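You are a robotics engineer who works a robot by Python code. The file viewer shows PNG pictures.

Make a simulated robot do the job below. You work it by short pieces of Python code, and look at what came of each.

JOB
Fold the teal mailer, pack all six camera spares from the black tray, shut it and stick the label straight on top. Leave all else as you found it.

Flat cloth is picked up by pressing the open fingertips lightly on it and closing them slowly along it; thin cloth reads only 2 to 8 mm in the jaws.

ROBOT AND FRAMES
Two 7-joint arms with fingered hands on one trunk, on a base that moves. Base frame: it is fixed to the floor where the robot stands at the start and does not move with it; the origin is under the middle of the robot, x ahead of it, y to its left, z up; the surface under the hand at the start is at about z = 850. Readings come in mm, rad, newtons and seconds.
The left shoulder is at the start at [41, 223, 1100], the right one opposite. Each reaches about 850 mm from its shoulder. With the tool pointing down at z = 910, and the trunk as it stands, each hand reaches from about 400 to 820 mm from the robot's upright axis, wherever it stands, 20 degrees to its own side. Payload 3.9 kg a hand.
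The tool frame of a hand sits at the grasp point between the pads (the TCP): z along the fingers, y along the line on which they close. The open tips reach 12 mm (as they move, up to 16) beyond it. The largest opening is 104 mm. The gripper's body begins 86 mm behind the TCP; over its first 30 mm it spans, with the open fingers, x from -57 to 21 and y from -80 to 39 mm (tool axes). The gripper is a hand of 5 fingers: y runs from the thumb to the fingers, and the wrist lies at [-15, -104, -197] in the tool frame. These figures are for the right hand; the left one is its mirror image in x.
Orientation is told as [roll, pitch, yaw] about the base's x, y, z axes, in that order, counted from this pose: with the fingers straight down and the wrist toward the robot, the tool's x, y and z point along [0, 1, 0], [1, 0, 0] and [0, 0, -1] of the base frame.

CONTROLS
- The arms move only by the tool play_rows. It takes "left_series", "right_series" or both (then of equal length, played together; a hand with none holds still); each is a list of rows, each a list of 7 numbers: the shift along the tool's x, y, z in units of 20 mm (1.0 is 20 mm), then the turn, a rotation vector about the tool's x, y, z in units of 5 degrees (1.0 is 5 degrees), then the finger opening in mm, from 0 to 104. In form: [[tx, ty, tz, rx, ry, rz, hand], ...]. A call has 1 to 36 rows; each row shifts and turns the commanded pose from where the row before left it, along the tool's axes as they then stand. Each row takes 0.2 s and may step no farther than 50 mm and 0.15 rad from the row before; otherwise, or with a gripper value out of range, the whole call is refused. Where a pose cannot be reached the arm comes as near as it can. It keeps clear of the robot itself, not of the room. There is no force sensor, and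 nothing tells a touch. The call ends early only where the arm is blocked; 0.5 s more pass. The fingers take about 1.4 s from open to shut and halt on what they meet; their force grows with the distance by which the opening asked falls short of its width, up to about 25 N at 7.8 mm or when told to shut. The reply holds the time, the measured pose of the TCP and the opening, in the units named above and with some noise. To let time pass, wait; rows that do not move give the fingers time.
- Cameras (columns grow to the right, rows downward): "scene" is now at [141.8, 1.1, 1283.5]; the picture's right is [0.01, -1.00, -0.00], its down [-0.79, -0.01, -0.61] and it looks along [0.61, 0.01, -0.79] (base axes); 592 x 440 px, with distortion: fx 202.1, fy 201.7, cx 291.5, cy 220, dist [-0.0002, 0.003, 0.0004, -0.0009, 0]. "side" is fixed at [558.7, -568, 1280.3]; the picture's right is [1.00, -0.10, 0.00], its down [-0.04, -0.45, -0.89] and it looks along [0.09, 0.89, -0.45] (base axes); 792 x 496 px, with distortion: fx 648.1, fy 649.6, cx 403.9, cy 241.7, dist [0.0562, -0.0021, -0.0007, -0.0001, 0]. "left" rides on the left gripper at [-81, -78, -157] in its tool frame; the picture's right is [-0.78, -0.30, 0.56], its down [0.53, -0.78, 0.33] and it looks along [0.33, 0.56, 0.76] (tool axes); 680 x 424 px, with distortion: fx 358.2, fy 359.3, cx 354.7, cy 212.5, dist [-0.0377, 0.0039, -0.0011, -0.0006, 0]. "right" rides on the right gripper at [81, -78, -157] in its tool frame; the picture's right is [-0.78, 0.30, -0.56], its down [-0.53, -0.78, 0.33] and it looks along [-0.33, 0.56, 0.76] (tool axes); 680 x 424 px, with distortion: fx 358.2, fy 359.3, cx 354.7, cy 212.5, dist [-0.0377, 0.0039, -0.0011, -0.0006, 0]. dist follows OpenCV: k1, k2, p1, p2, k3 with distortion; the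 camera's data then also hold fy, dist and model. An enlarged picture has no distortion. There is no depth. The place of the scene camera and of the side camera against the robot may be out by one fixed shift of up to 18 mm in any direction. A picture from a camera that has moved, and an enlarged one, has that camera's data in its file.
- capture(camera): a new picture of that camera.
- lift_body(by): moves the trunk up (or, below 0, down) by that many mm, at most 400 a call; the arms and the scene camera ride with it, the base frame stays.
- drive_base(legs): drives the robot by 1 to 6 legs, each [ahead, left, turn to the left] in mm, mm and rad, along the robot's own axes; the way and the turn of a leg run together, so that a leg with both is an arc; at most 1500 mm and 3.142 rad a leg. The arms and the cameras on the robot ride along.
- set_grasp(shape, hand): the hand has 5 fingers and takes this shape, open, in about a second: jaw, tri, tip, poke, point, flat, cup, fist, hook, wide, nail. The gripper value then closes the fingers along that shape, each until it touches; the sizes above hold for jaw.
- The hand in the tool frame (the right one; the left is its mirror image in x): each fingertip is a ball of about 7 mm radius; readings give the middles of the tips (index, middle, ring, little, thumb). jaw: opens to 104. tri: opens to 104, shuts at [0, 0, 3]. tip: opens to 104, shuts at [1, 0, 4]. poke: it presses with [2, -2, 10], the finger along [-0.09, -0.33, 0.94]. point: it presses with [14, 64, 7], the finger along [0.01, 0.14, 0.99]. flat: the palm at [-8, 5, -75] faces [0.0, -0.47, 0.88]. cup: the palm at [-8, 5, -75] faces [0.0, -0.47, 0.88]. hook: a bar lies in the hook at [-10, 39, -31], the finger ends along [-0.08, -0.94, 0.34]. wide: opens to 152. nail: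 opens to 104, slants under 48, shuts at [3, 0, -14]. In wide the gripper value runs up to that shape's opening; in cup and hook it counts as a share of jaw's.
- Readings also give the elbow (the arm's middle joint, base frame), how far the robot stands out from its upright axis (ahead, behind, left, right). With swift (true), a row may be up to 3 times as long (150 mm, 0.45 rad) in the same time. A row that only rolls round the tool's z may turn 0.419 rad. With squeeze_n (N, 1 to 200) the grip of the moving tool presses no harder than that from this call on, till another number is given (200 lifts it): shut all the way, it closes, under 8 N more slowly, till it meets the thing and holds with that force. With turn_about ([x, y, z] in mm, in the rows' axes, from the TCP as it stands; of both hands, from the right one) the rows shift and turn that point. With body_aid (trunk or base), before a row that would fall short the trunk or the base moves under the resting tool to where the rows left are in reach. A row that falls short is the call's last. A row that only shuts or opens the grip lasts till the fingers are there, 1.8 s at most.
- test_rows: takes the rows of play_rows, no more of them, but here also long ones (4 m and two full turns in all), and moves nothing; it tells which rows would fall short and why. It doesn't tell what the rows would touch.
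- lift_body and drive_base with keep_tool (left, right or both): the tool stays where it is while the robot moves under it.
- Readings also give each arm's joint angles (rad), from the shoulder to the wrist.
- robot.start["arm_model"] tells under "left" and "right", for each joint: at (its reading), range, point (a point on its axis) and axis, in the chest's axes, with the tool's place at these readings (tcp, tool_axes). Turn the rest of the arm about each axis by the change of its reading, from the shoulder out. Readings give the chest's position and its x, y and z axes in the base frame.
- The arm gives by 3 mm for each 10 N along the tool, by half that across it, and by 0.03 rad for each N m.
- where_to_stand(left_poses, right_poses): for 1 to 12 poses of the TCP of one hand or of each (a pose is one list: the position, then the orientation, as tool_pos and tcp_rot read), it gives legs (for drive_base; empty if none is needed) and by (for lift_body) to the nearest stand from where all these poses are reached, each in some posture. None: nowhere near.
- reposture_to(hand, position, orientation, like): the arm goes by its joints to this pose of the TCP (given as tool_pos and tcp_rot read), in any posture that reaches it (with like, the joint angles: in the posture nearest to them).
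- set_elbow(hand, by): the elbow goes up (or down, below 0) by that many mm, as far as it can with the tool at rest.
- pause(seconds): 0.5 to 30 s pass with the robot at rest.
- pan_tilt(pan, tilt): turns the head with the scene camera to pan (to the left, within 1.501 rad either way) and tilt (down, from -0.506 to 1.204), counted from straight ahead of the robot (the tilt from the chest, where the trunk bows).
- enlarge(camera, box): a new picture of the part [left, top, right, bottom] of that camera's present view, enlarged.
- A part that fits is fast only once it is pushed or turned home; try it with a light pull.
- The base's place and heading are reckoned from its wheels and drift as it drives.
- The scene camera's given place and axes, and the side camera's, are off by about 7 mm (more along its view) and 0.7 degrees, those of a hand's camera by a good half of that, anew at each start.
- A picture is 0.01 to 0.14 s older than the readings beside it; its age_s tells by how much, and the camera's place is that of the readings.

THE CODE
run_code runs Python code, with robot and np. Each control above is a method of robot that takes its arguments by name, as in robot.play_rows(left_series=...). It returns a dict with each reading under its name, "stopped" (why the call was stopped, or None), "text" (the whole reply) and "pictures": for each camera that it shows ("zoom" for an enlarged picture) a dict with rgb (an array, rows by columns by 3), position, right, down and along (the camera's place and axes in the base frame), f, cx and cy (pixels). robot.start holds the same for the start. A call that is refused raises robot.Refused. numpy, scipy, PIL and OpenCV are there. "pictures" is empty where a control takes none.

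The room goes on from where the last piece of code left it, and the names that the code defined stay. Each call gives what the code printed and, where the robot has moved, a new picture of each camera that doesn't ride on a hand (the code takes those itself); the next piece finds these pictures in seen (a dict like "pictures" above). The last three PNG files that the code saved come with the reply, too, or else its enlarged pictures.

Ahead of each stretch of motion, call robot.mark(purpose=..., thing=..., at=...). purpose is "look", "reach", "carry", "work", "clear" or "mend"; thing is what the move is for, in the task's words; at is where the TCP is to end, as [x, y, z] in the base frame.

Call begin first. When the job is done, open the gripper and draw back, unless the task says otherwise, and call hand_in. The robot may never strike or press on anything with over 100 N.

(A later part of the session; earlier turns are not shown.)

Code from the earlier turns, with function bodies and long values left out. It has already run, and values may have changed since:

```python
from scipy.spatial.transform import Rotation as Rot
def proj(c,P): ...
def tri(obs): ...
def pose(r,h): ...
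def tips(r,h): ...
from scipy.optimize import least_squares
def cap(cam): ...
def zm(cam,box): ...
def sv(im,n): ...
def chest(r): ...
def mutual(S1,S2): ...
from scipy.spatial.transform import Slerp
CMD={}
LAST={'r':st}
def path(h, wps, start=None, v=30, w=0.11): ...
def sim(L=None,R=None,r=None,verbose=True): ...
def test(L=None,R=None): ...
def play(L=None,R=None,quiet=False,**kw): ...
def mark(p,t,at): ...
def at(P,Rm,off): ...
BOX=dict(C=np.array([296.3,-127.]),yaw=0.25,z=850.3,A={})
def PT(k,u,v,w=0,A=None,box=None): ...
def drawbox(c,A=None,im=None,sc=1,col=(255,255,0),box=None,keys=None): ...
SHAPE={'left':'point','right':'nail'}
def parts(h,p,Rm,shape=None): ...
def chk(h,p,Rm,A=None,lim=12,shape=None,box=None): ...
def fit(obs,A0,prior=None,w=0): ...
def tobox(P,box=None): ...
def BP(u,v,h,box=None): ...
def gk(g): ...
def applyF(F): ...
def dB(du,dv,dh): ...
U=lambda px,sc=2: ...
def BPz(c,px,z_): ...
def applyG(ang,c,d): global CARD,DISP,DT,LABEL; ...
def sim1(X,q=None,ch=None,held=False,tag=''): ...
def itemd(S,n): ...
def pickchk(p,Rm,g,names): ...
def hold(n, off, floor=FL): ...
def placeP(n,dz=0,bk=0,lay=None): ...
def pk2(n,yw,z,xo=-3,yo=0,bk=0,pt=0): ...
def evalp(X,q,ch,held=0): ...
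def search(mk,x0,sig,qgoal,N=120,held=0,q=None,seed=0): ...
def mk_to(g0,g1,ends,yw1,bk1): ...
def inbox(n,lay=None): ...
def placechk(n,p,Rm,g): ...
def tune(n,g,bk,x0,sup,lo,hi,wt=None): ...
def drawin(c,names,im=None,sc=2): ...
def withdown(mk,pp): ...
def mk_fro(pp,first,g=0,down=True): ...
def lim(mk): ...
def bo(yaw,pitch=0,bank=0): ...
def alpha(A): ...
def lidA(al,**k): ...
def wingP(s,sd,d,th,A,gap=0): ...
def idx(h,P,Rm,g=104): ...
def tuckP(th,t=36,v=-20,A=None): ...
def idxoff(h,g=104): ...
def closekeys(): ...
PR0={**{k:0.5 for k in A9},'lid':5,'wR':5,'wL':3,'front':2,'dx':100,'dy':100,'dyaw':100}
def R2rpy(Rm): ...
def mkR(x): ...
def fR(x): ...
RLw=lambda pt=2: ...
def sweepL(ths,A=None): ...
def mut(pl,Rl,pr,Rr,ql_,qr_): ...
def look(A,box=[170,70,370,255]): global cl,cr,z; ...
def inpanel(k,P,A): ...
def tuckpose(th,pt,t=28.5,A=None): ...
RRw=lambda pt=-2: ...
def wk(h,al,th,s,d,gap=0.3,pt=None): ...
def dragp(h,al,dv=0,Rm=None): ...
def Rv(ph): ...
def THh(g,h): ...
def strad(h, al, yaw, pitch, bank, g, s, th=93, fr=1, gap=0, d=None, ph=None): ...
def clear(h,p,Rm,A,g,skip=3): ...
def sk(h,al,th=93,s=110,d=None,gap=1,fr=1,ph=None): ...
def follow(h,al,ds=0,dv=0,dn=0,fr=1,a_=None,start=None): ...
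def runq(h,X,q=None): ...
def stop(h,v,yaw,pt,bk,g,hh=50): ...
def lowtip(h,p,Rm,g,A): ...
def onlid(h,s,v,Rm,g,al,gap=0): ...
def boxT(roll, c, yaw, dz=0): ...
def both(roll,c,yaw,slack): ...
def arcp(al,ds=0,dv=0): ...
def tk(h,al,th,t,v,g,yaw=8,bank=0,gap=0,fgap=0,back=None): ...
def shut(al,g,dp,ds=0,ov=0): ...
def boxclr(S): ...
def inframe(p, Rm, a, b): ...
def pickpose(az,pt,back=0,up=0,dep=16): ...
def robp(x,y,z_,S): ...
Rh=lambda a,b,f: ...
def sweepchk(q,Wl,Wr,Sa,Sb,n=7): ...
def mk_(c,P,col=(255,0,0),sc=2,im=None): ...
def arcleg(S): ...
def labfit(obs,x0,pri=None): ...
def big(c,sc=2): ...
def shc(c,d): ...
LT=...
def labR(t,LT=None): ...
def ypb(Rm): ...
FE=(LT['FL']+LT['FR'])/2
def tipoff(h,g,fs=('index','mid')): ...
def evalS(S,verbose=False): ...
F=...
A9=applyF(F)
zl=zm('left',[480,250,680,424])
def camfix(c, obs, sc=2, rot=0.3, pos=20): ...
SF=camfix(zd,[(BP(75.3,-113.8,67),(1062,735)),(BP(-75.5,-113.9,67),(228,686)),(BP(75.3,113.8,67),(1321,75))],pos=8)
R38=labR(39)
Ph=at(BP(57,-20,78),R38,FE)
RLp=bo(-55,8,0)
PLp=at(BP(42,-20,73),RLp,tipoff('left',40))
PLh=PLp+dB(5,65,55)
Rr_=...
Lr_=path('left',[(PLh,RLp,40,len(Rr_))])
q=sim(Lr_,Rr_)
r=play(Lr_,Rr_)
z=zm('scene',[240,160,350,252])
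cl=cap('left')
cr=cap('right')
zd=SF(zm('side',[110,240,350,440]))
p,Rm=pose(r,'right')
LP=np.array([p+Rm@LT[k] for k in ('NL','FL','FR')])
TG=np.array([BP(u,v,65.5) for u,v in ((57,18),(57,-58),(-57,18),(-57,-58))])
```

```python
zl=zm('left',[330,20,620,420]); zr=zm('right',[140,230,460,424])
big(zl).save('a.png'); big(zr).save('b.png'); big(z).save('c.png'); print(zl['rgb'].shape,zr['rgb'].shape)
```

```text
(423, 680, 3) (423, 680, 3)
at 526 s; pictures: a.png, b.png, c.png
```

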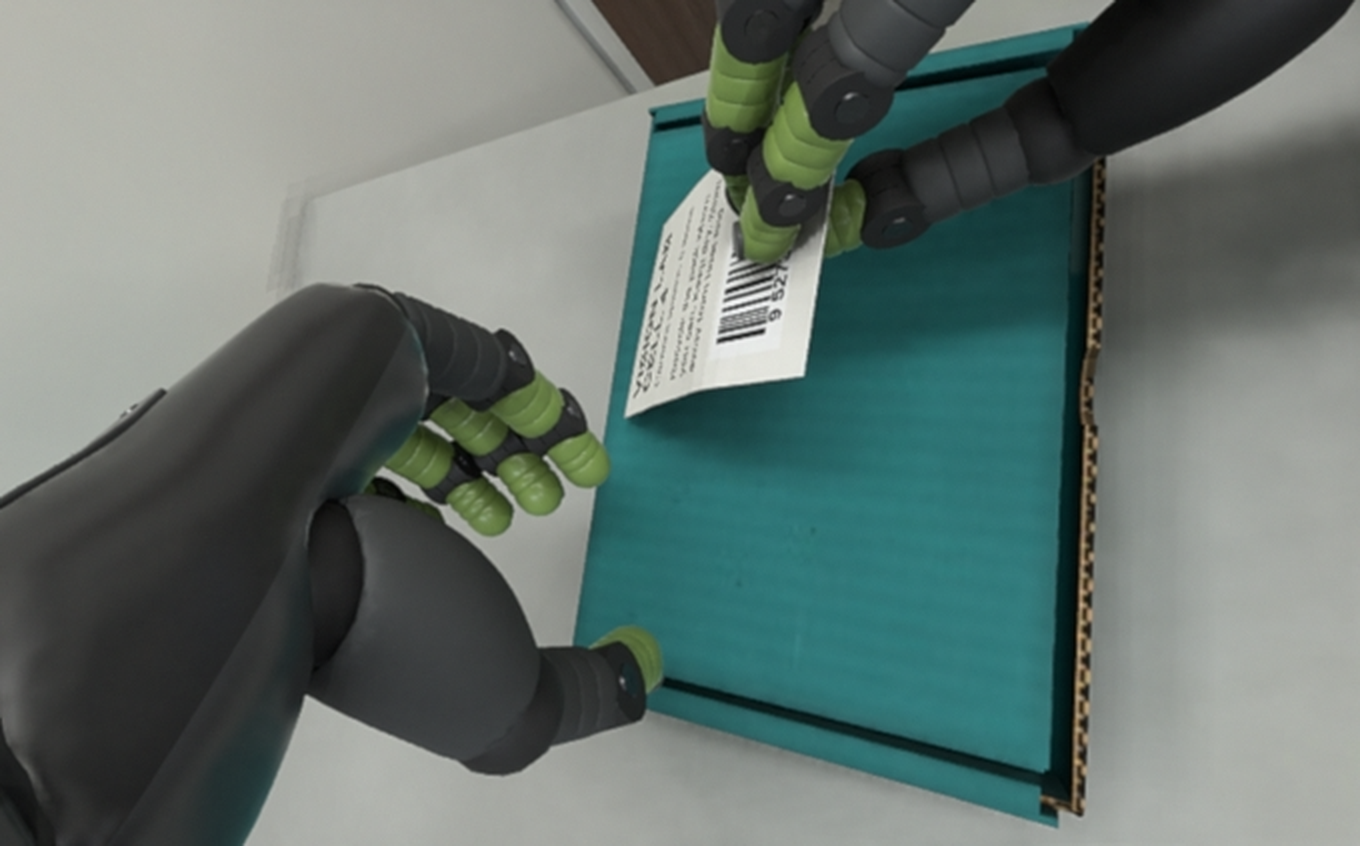

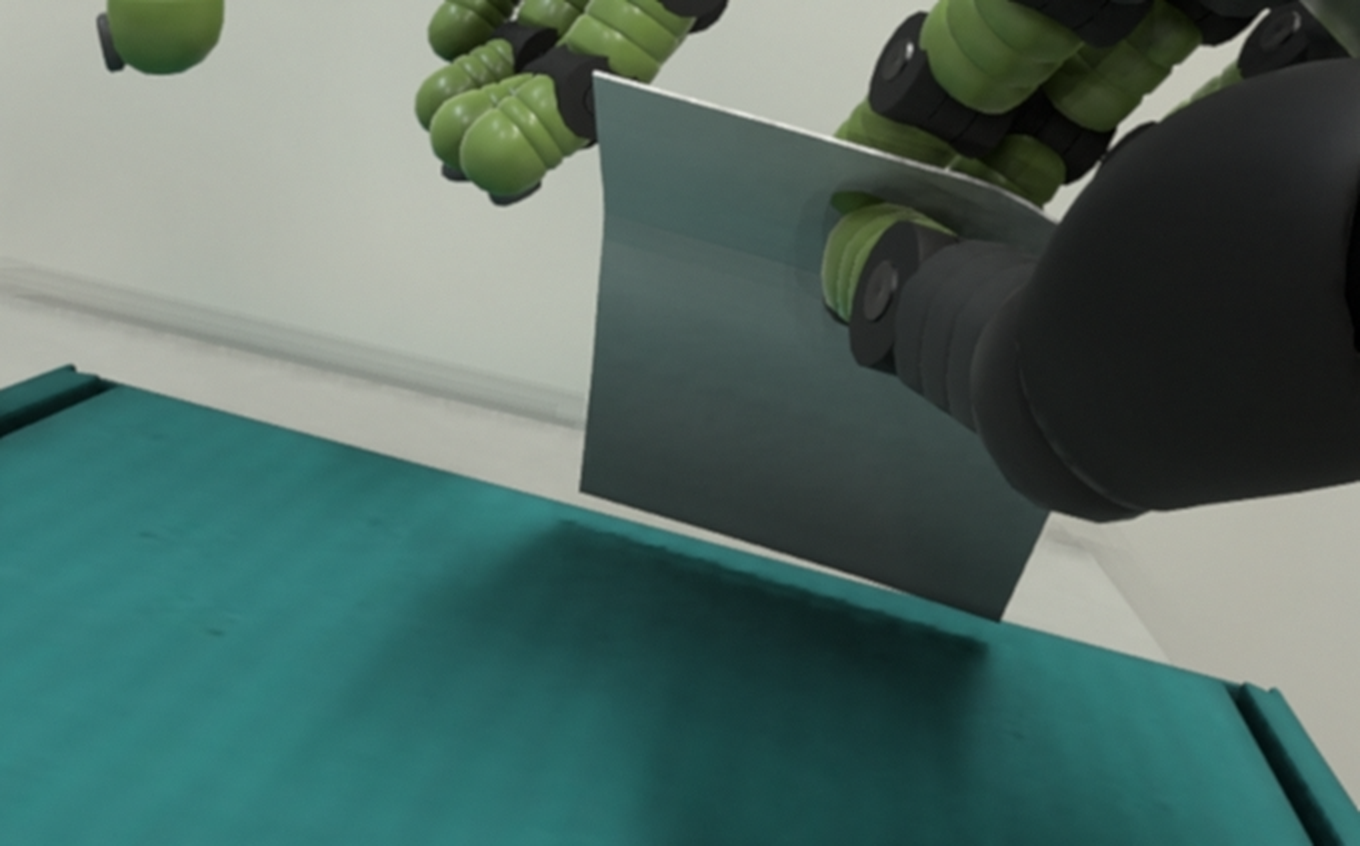

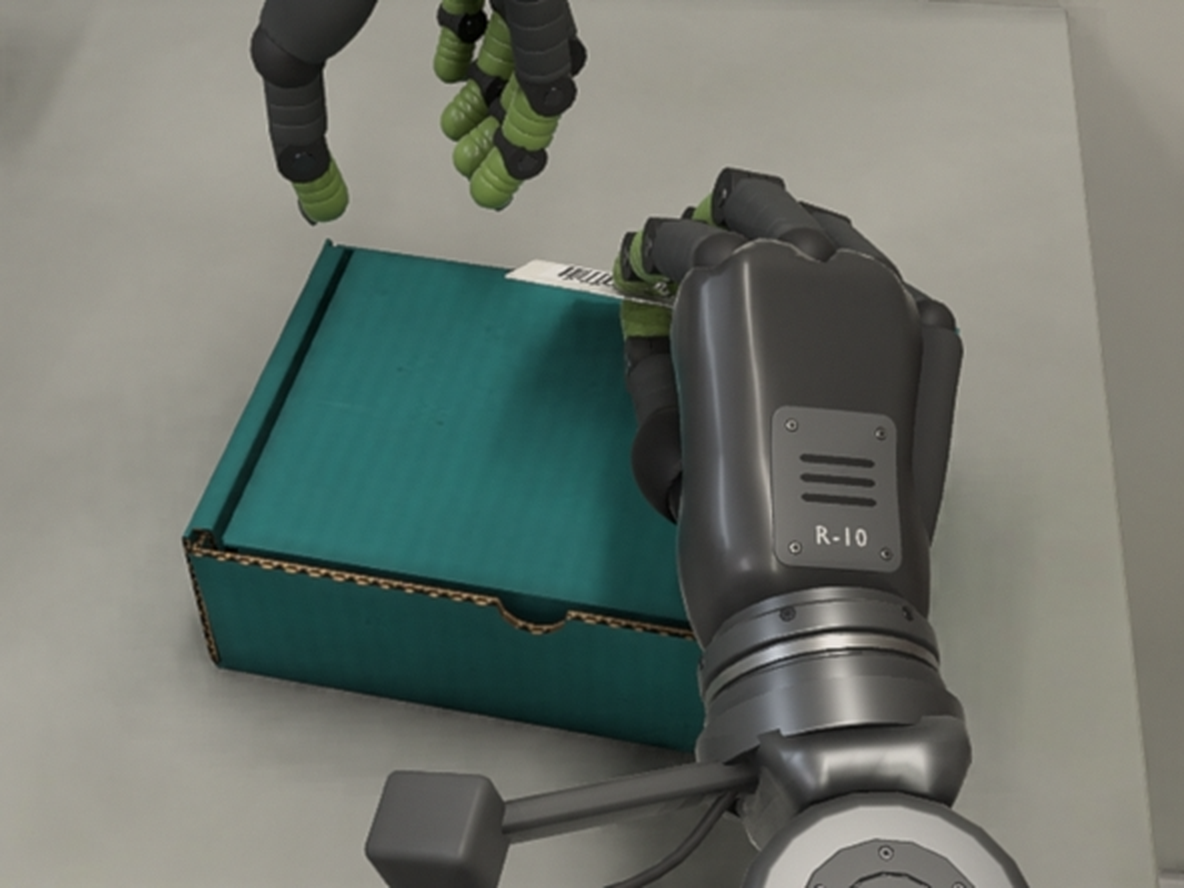

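```python
KBL,KBR,KFL,KFR=BP(75.3,113.8,67),BP(75.3,-113.8,67),BP(-75.5,113.9,67),BP(-75.5,-113.9,67)
LFx=camfix(zl,[(KBR,(650,109)),(KFL,(1058,827)),(BP(-71,102.6,64),(1050,770))],pos=3)
RFx=camfix(zr,[(KBL,(72,366)),(KBR,(1277,689))],pos=3)
SF2=camfix(zd,[(KBL,(1268,234)),(KBR,(978,983)),(KFR,(36,922))],pos=3)
a,b,c=LFx(zl),RFx(zr),SF2(zd)
M={}
for n,o in (('FL',[(a,(625,418)),(b,(581,491)),(c,(1095,463))]),('FR',[(a,(663,226)),(b,(1000,622)),(c,(962,725))]),('NL',[(a,(805,377)),(b,(594,73)),(c,(606,92))])):
    X,e=tri([(cc,U(px)) for cc,px in o]); M[n]=X; print(n,tobox(X).round(1),e, [tobox(tri([(o[i][0],U(o[i][1])),(o[j][0],U(o[j][1]))])[0])[0].round(1).tolist() for i,j in ((0,1),(0,2),(1,2))])
print([np.linalg.norm(M[a_]-M[b_]).round(1) for a_,b_ in (('NL','FL'),('FL','FR'),('NL','FR'))])
print('left edge kink', tobox(tri([(a,U((703,390))),(b,U((604,210))),(c,U((800,205)))])[0]))
```

```text
[ 1.99  0.79  1.88 -0.04 -0.46 -0.05] res 1.54
[-1.3   0.74  1.1   0.03 -0.14  0.13] res 0.23
[-1.1  -0.38 -0.19  0.06 -0.01 -0.11] res 0.71
FL [[62.  17.2 72.8]] [0.3, 0.2, 0.2] [[62.2, 17.2, 72.8], [61.9, 17.3, 72.7], [61.8, 17.0, 72.9]]
FR [[ 58.3 -58.4  71.1]] [0.6, 0.2, 0.5] [[59.1, -58.5, 70.7], [58.3, -58.3, 71.2], [57.9, -58.5, 71.1]]
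NL [[-23.7  20.5 146.4]] [0.5, 0.5, 0.1] [[-23.7, 20.5, 146.3], [-23.8, 20.9, 146.2], [-23.5, 20.1, 146.6]]
[np.float64(112.9), np.float64(75.7), np.float64(136.4)]
left edge kink [[  9.878  19.143 125.834]]
at 526 s; pictures: none, as the robot has not moved
```

```python
for o in ([(a,(811,530)),(b,(215,632)),(z,(440,423))],[(a,(738,583)),(b,(147,536)),(z,(401,369))]):
    X,e=tri([(cc,U(px)) for cc,px in o]); print('lid spot',tobox(X).round(1),e)
r=LAST['r']; ch=chest(r); p,Rm=pose(r,'right')
pc,Rc,_=CMD['right']
LT={n:(X-pc)@Rc for n,X in M.items()}   # against the commanded pose, so its standing error is included
FE=(LT['FL']+LT['FR'])/2; NE=LT['NL']-(LT['FL']-LT['FR'])/2
R41=labR(41); print(ypb(Rc),ypb(R41))
HL=65.5
def lay(hn,rad=113,Rr=None):
    Rr=R41 if Rr is None else Rr
    return at(BP(57-np.sqrt(rad**2-hn**2),-20,HL+hn),Rr,NE)
P1=at(BP(57,-20,HL+3.5),R41,FE); P2=at(BP(57,-20,HL),R41,FE)
print(tobox(P1),tobox(P2),tobox(lay(74)))
Rr_=[[ (pc+P1)/2+dB(0,0,0.8),Slerp([0,1],Rot.from_matrix([Rc,R41]))(0.6).as_matrix(),0.],[P1,R41,0.],[P2+dB(0,0,1.2),R41,0.],[P2+dB(0,0,-1),R41,0.]]+[[lay(hn),R41,0.] for hn in (69,63,57,51,47,45)]
for x in Rr_: print(tobox(x[0]).round(1),chk('right',x[0],x[1],A9,lim=20))
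q=sim(None,Rr_)
```

```text
lid spot [[-6.7 49.2 65.4]] [0.4, 0.2, 0.3]
lid spot [[15. 69. 66.]] [0.2, 0.2, 0.1]
[ 10.3 -66.7  16. ] [ 12.9 -65.8  15. ]
[[-15.528 -22.074 137.902]] [[-15.528 -22.074 134.402]] [[-15.686 -22.874 134.302]]
[[-14.2 -21.4 139.9]] []
[[-15.5 -22.1 137.9]] []
[[-15.5 -22.1 135.6]] []
[[-15.5 -22.1 133.4]] []
[[-19.8 -22.9 129.3]] []
[[-24.1 -22.9 123.3]] []
[[-27.9 -22.9 117.3]] []
[[-31.1 -22.9 111.3]] ['thumb[10/23]-front 19']
[[-33.  -22.9 107.3]] ['thumb[12/23]-front 15', 'thumb[13/23]-lid 18', 'thumb[13/23]-tuck 18']
[[-33.9 -22.9 105.3]] ['thumb[12/23]-front 13', 'thumb[14/23]-lid 16', 'thumb[14/23]-tuck 16']
sim rows 10 card,wall,table,jointmargin,err {'left': [132.0, 291.0, 194.0, 0.7, 0.0], 'right': [343.0, 441.0, 16.0, 0.59, 0.0]} mutual 116
at 526 s; pictures: none, as the robot has not moved
```

```python
HL=66.3
P2=at(BP(57,-20,HL),R41,FE); P1=P2+dB(0,0,2.2)
Rr_=[[ (pc+P1)/2+dB(0,0,0.8),Slerp([0,1],Rot.from_matrix([Rc,R41]))(0.6).as_matrix(),0.],[P1,R41,0.]]
mark('carry','label',P1)
r=play(None,Rr_)
zl=zm('left',[330,20,620,420]); zr=zm('right',[140,230,460,424]); zd=zm('side',[110,240,350,440])
a,b,c=LFx(zl),RFx(zr),SF2(SF(zd))
TG=np.array([BP(u,v,HL) for u,v in ((57,18),(57,-58),(-57,18),(-57,-58))]); KK=np.array([KBL,KBR,KFL,KFR])
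for cc,n in ((a,'a.png'),(b,'b.png'),(c,'c.png')): mk_(cc,TG,(255,255,0),im=mk_(cc,KK)).save(n)
```

```text
t 526.8 stopped None
  left [475.7 -10.5 984.1] err [ 0.5  1.5 -2.2] [-0.2 -0.1  0.1] g 40.4 q [1.71, 0.3, -1.7, 0.98, 1.97, -1.1, -0.57] clr (131, 291, 194)
  right [414.8 -89.7 987.7] err [ 1.2 -1.3 -0.5] [-0.   0.   0.1] g 2.0 q [0.82, 0.52, -1.32, 1.93, -0.91, -1.14, 1.87] clr (349, 443, 50)
at 527 s; pictures: scene, side, a.png, b.png, c.png
```

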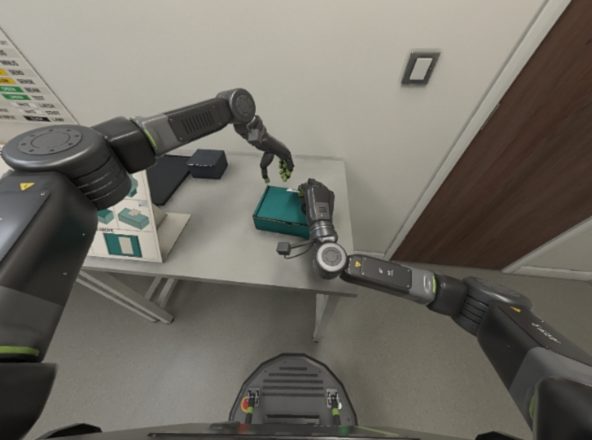

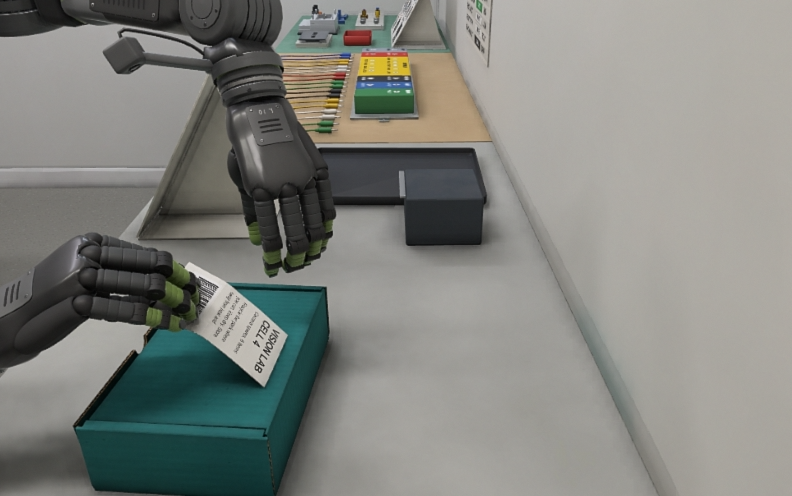

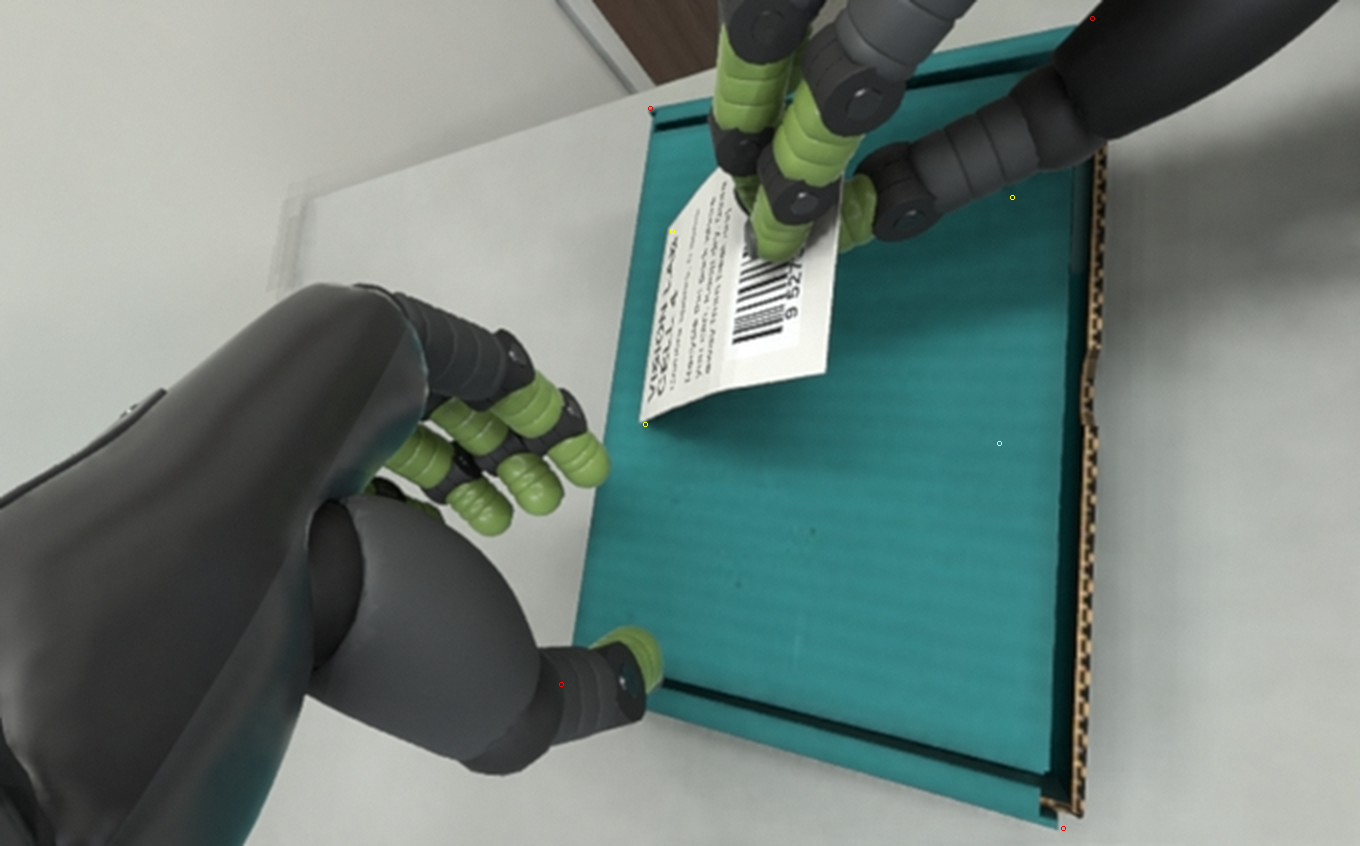

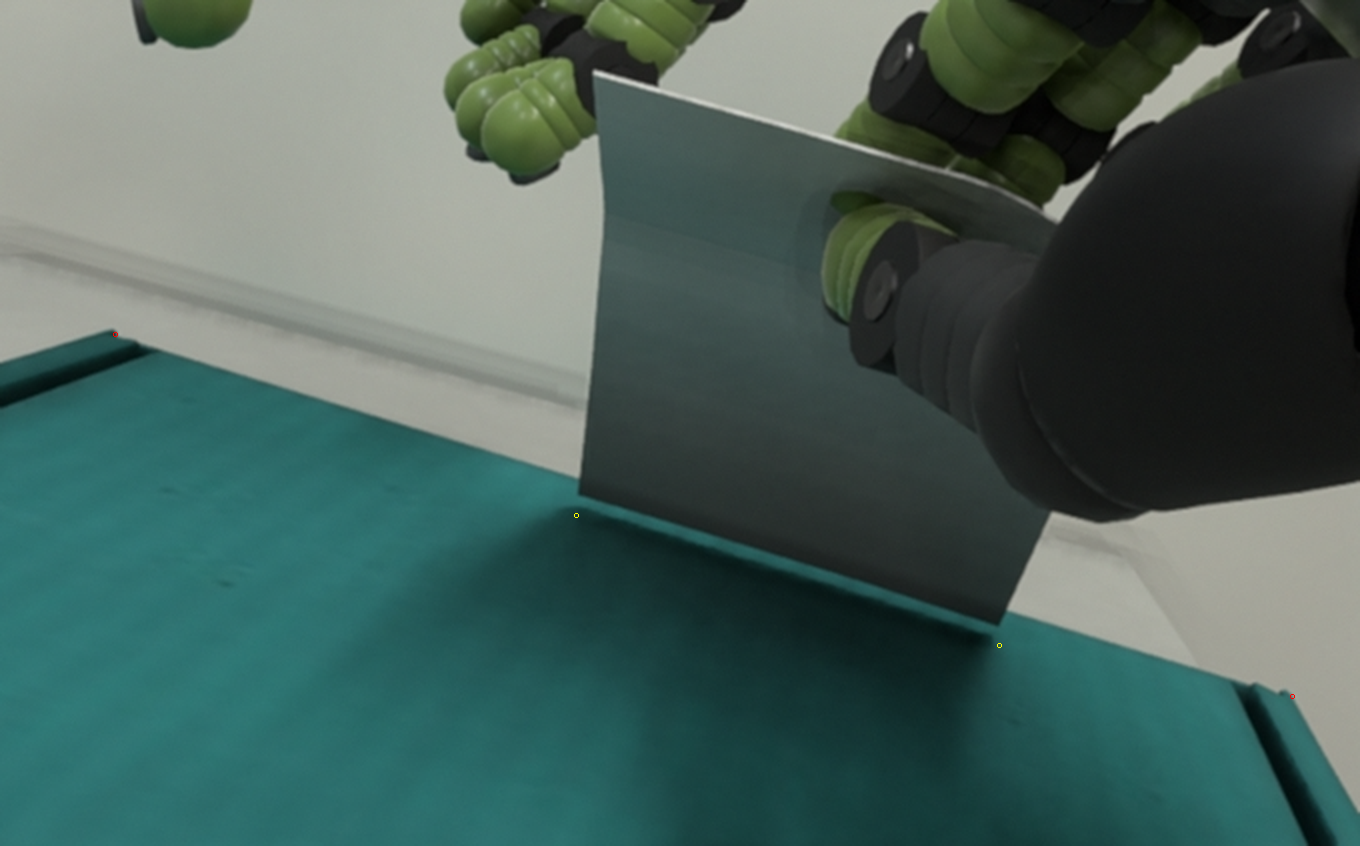

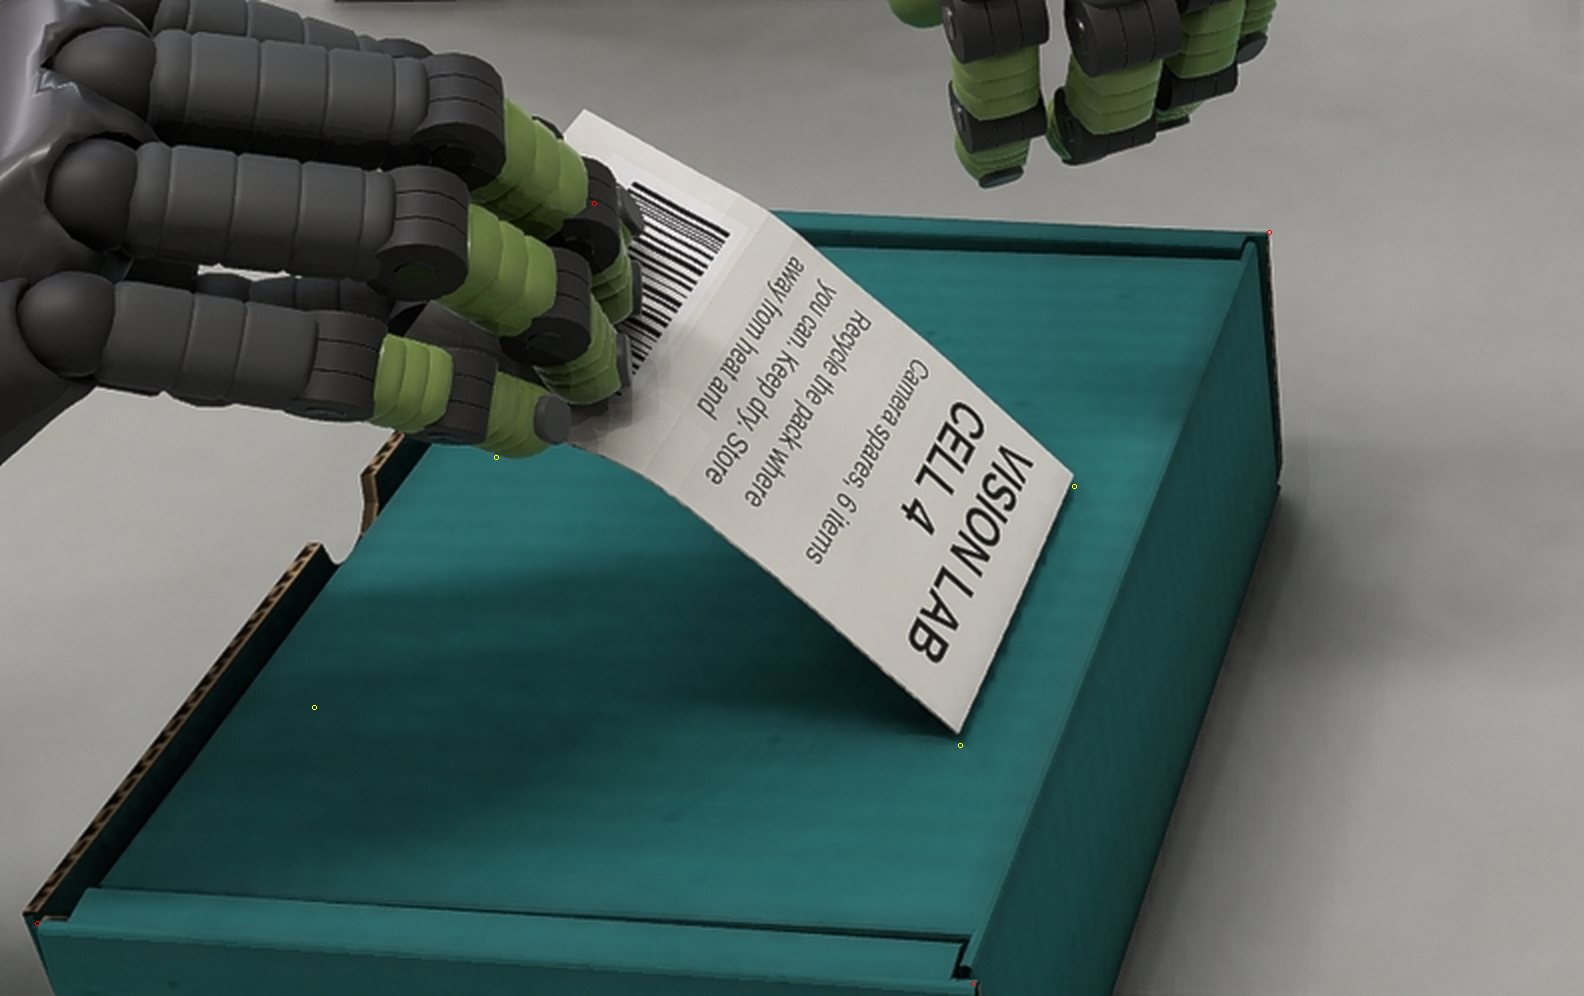

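```python
P2b=P2+dB(0,0.5,-0.8)
ne=tobox(P2+R41@NE)[0]; hn0=ne[2]-HL; rad=np.hypot(57-ne[0],hn0); print(hn0,rad)
def lay2(hn): return P2b+dB(-(np.sqrt(rad**2-hn**2)-np.sqrt(rad**2-hn0**2)),0,hn-hn0)
Rr_=[[P2b+dB(0,0,1.2),R41,0.],[P2b,R41,0.]]+[[lay2(hn),R41,0.] for hn in (71,66,60,54,49,46,45)]
print(tobox(Rr_[-1][0]),chk('right',Rr_[-1][0],R41,A9,lim=20))
mark('carry','label',Rr_[-1][0])
r=play(None,Rr_)
def lk():
    global a,b,c,zl,zr,zd
    zl=zm('left',[330,20,620,420]); zr=zm('right',[140,230,460,424]); zd=zm('side',[110,240,350,440])
    a,b,c=LFx(zl),RFx(zr),SF2(SF(zd))
    for cc,n in ((a,'a.png'),(b,'b.png'),(c,'c.png')): mk_(cc,TG,(255,255,0),im=mk_(cc,KK)).save(n)
lk()
```

```text
74.09933603697259 112.94614167720694
[[-33.881 -21.574 105.302]] ['thumb[12/23]-front 13', 'thumb[14/23]-lid 16', 'thumb[14/23]-tuck 16']
t 528.9 stopped None
  left [475.7 -10.6 984.2] err [ 0.5  1.4 -2.1] [-0.2 -0.1  0.1] g 40.4 q [1.71, 0.3, -1.7, 0.98, 1.97, -1.1, -0.57] clr (131, 291, 194)
  right [395.  -85.5 955.3] err [-0.7 -1.2 -0.8] [-0.1  0.  -0.2] g 2.0 q [0.76, 0.51, -1.37, 1.9, -1.01, -1.18, 1.93] clr (347, 461, 17)
at 529 s; pictures: scene, side, a.png, b.png, c.png
```

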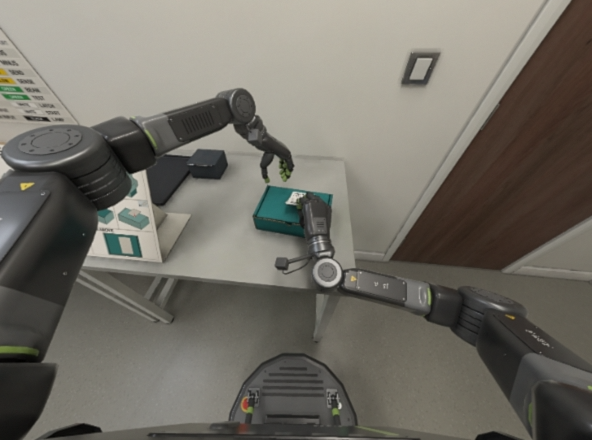

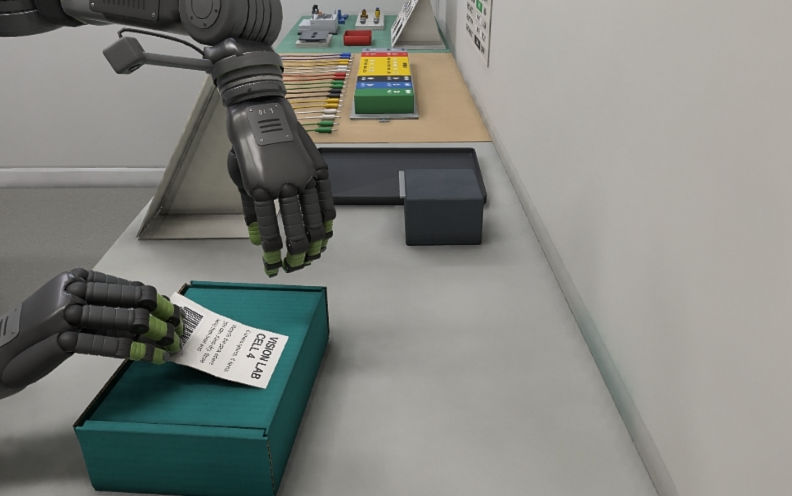

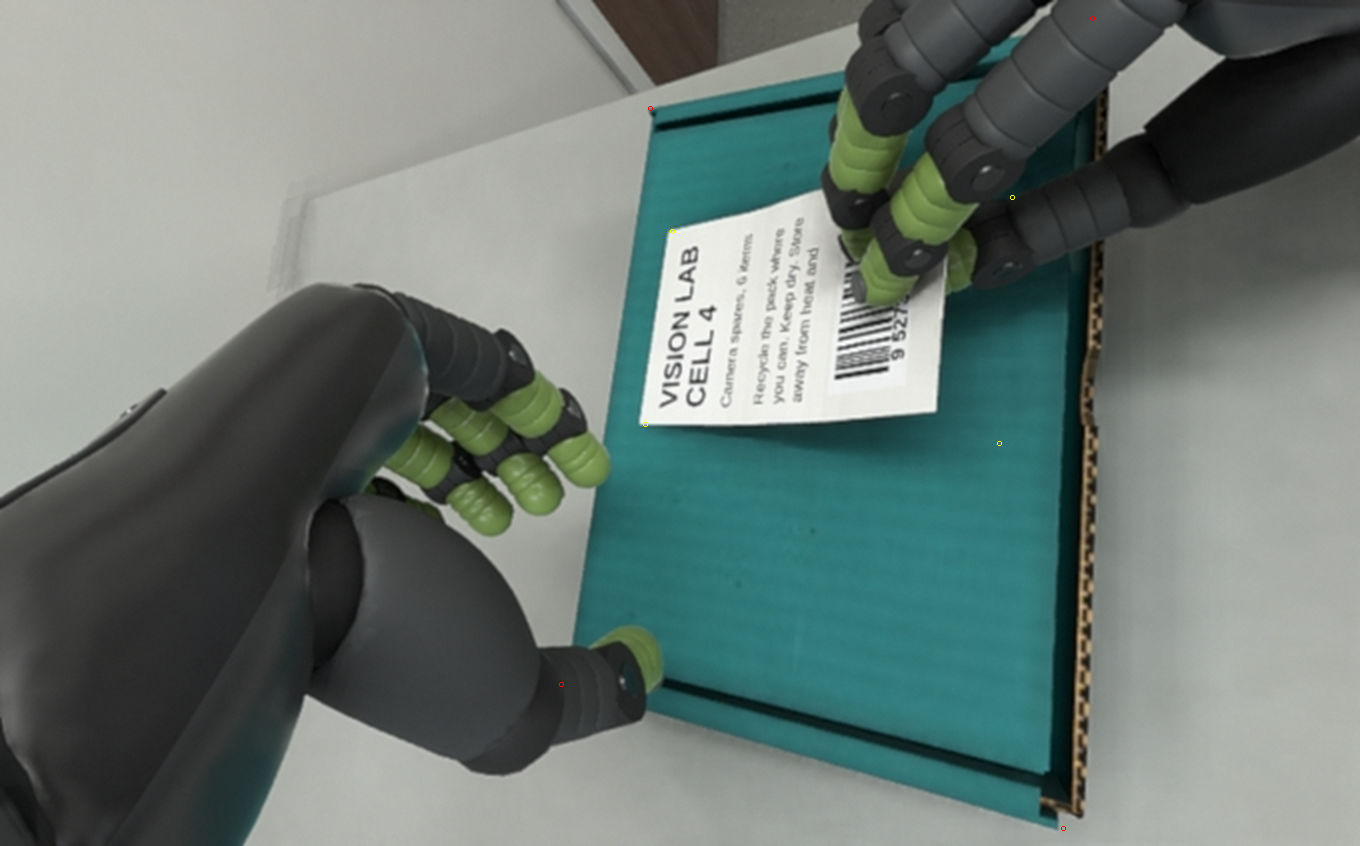

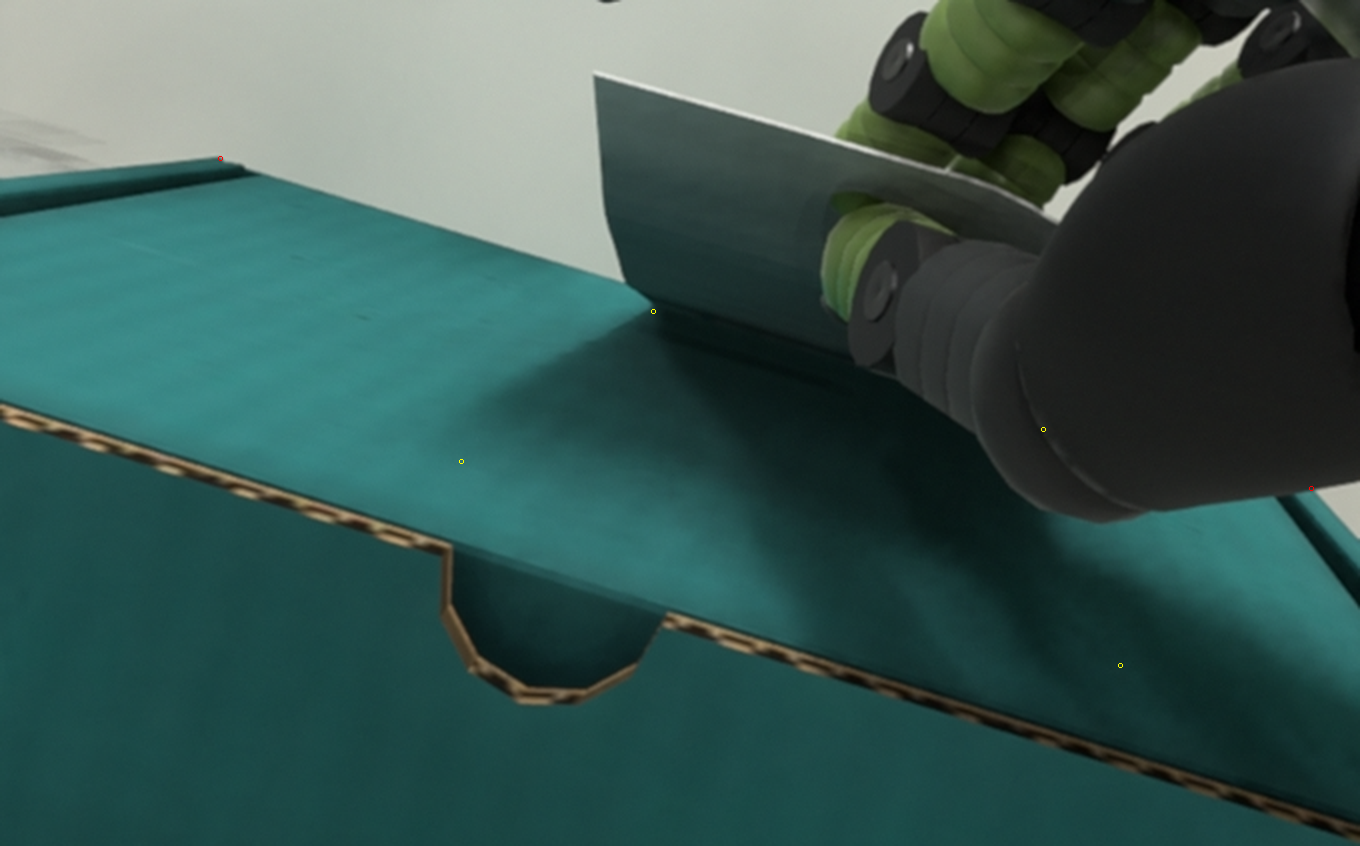

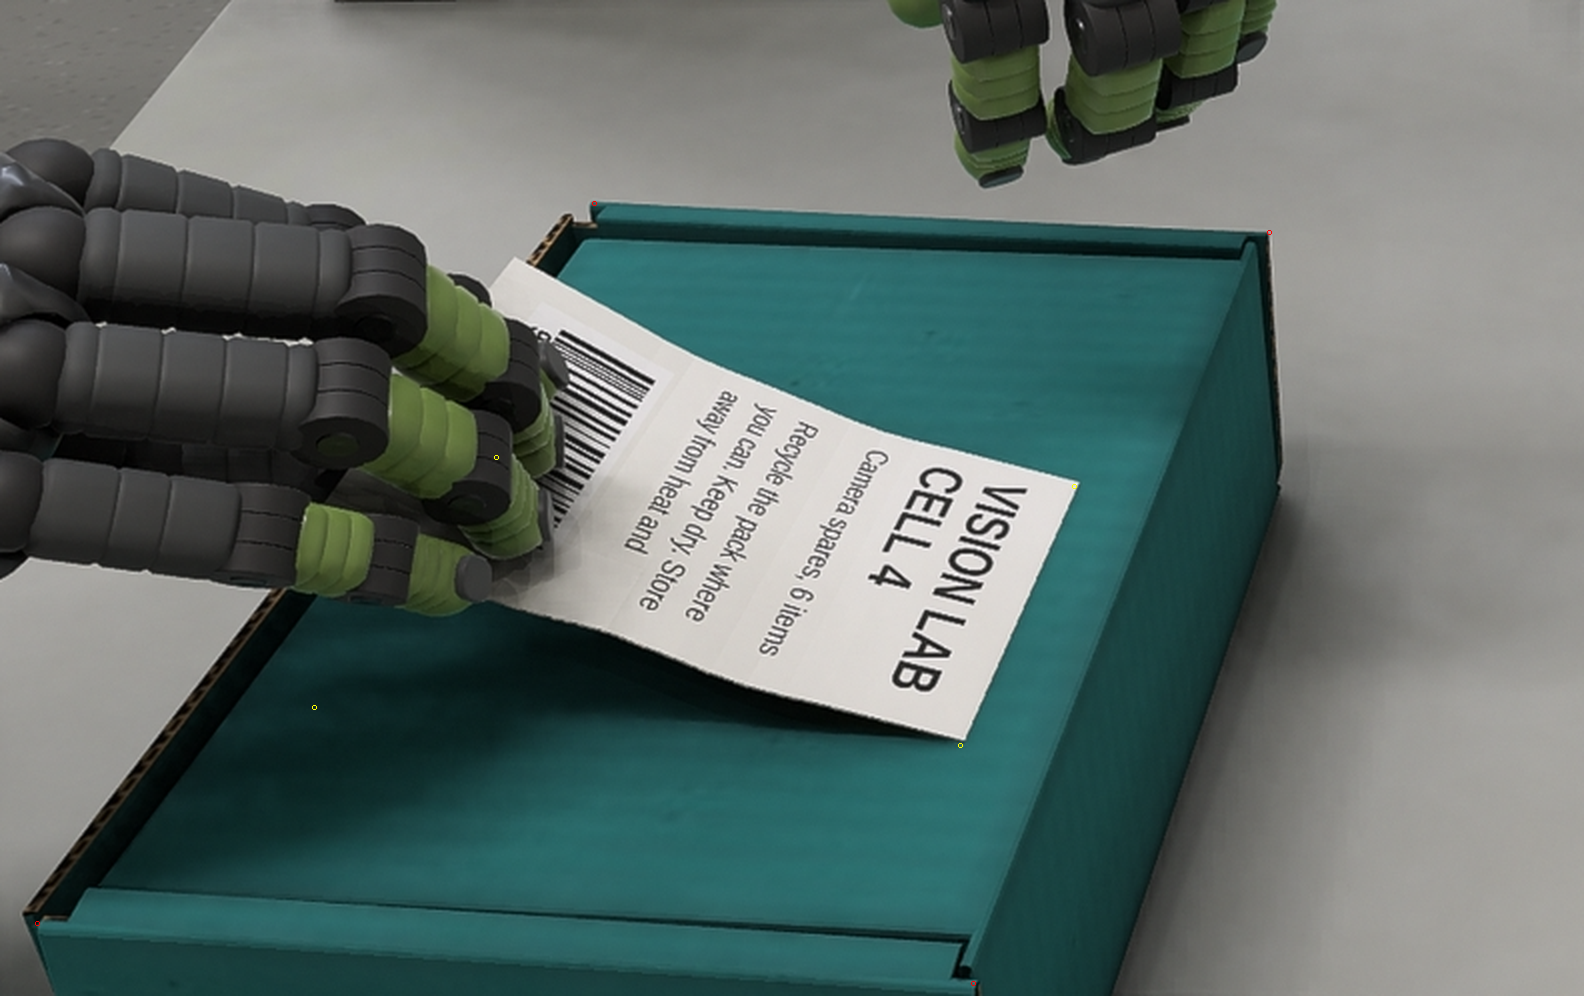

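```python
r=LAST['r']; ch=chest(r)
RLp=bo(-78,0,0); PLp=BP(38,-20,77)
print(ypb(CMD['left'][1]),ypb(RLp))
print({k:tobox(S[-1,:3])[0].round(1).tolist() for k,S in parts('left',PLp,RLp,'j40').items() if k!='body'})
Lr_=path('left',[(PLp+dB(2,8,22),RLp,40,5),(PLp+dB(0,0,5),RLp,40,2),(PLp,RLp,40,2)])
Pr2=CMD['right'][0]+dB(0,0,-5)
Rr_=path('right',[(None,None,0,5),(Pr2,R41,0,3),(None,None,0,1)])
q=sim(Lr_,Rr_); print(q['left'].round(2)); test(Lr_,Rr_)
SR=np.vstack(list(parts('right',Pr2,R41,'j0').values()))
for x in Lr_:
    PP=parts('left',x[0],x[1],'j40'); SL=np.vstack(list(PP.values())); print(tobox(x[0]).round(1),mutual(SL,SR),tobox(PP['thumb'][-1,:3]).round(),tobox(PP['index'][-1,:3]).round())
print(chk('right',Pr2,R41,A9,lim=20))
```

```text
[-66.3   8.    0. ] [-89.3   0.    0. ]
{'index': [37.7, -47.5, 73.4], 'mid': [54.6, -44.1, 73.0], 'ring': [70.6, -41.7, 77.0], 'little': [85.3, -38.7, 91.7], 'thumb': [32.2, 7.2, 74.2]}
sim rows 9 card,wall,table,jointmargin,err {'left': [132.0, 290.0, 137.0, 0.45, 0.1], 'right': [345.0, 459.0, 11.0, 0.62, 0.0]} mutual 90
[ 1.53  0.05 -1.56  0.63  2.09 -1.18 -1.13]
every row is in reach
left fingertips at the last pose, as now bent (base frame): [[461.0, -122.0, 923.0], [478.0, -122.0, 923.0], [494.0, -123.0, 926.0], [509.0, -124.0, 939.0], [466.0, -67.0, 924.0]]
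right fingertips at the last pose, as now bent (base frame): [[399.0, -79.0, 955.0], [402.0, -95.0, 952.0], [402.0, -111.0, 947.0], [396.0, -128.0, 947.0], [394.0, -83.0, 944.0]]
[[ 32.3  50.3 130.9]] 68 [[ 18.  75. 131.]] [[ 40.  25. 124.]]
[[ 35.1  32.1 124.2]] 60 [[ 24.  58. 123.]] [[ 40.   5. 119.]]
[[ 37.6  13.5 116. ]] 52 [[ 29.  40. 114.]] [[ 40. -14. 111.]]
[[ 39.4  -2.2 107.4]] 48 [[ 33.  25. 105.]] [[ 40. -30. 103.]]
[[ 40. -12.  99.]] 45 [[34. 15. 96.]] [[ 40. -39.  95.]]
[[ 38.9 -17.4  89.5]] 44 [[33. 10. 87.]] [[ 39. -45.  86.]]
[[ 38. -20.  82.]] 44 [[32.  7. 79.]] [[ 38. -47.  78.]]
[[ 38.  -20.   78.5]] 44 [[32.  7. 76.]] [[ 38. -47.  75.]]
[[ 38. -20.  77.]] 44 [[32.  7. 74.]] [[ 38. -47.  73.]]
['thumb[12/23]-front 8', 'thumb[14/23]-lid 11', 'thumb[14/23]-tuck 11']
at 529 s; pictures: scene, side
```

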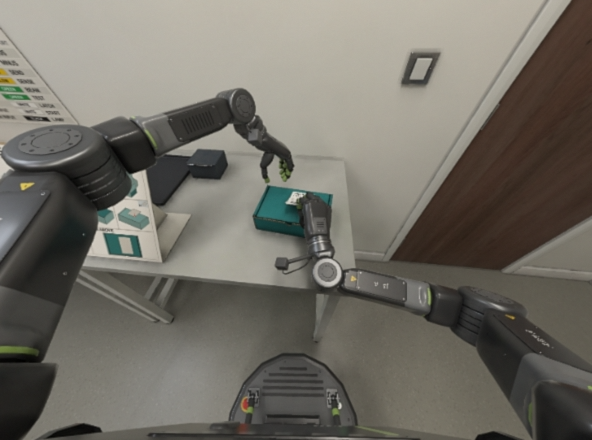

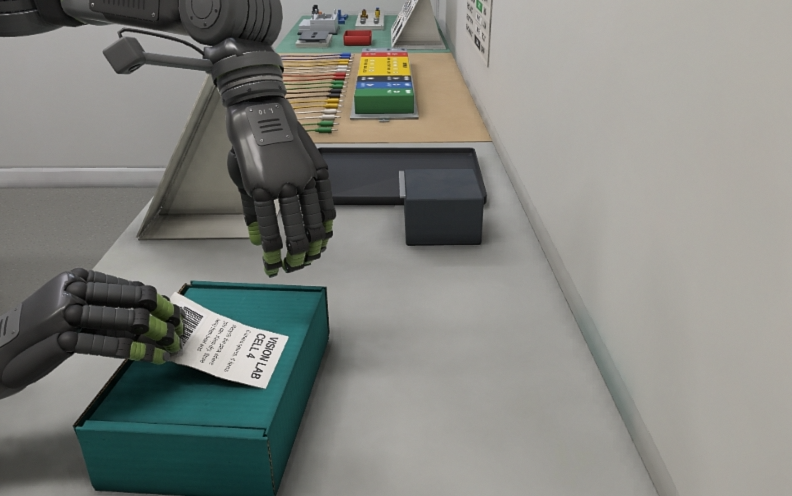

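```python
PLp=BP(38,-20,77.3)
Lr_=path('left',[(PLp+dB(1,6,24),RLp,40,5),(PLp+dB(0,0,7),RLp,40,2),(PLp,RLp,40,3)])
Rr_=path('right',[(None,None,0,5),(Pr2,R41,0,3),(None,None,0,2)])
mark('work','label',PLp)
r=play(Lr_,Rr_); print(tobox(tips(r,'left')).round(1))
cl=cap('left'); cr=cap('right'); zd=zm('side',[110,240,350,440]); c=SF2(SF(zd))
big(cl).save('a.png'); big(cr).save('b.png'); mk_(c,TG,(255,255,0),im=mk_(c,KK)).save('c.png')
```

```text
t 531.8 stopped None
  left [467.3 -95.5 931.4] err [0.8 1.3 3.3] [-0.2 -0.2  0. ] g 37.7 q [1.52, 0.07, -1.52, 0.66, 2.05, -1.18, -1.11] clr (154, 295, 140)
  right [396.3 -84.5 951.6] err [ 0.6 -0.2  0.5] [-0.1  0.  -0.1] g 2.0 q [0.75, 0.51, -1.37, 1.89, -1.02, -1.17, 1.94] clr (346, 461, 12)
[[ 37.8 -45.6  76.6]
 [ 55.  -42.5  77.1]
 [ 71.9 -40.6  80.1]
 [ 86.5 -38.2  93. ]
 [ 32.9   8.7  77.1]]
at 532 s; pictures: scene, side, a.png, b.png, c.png
```

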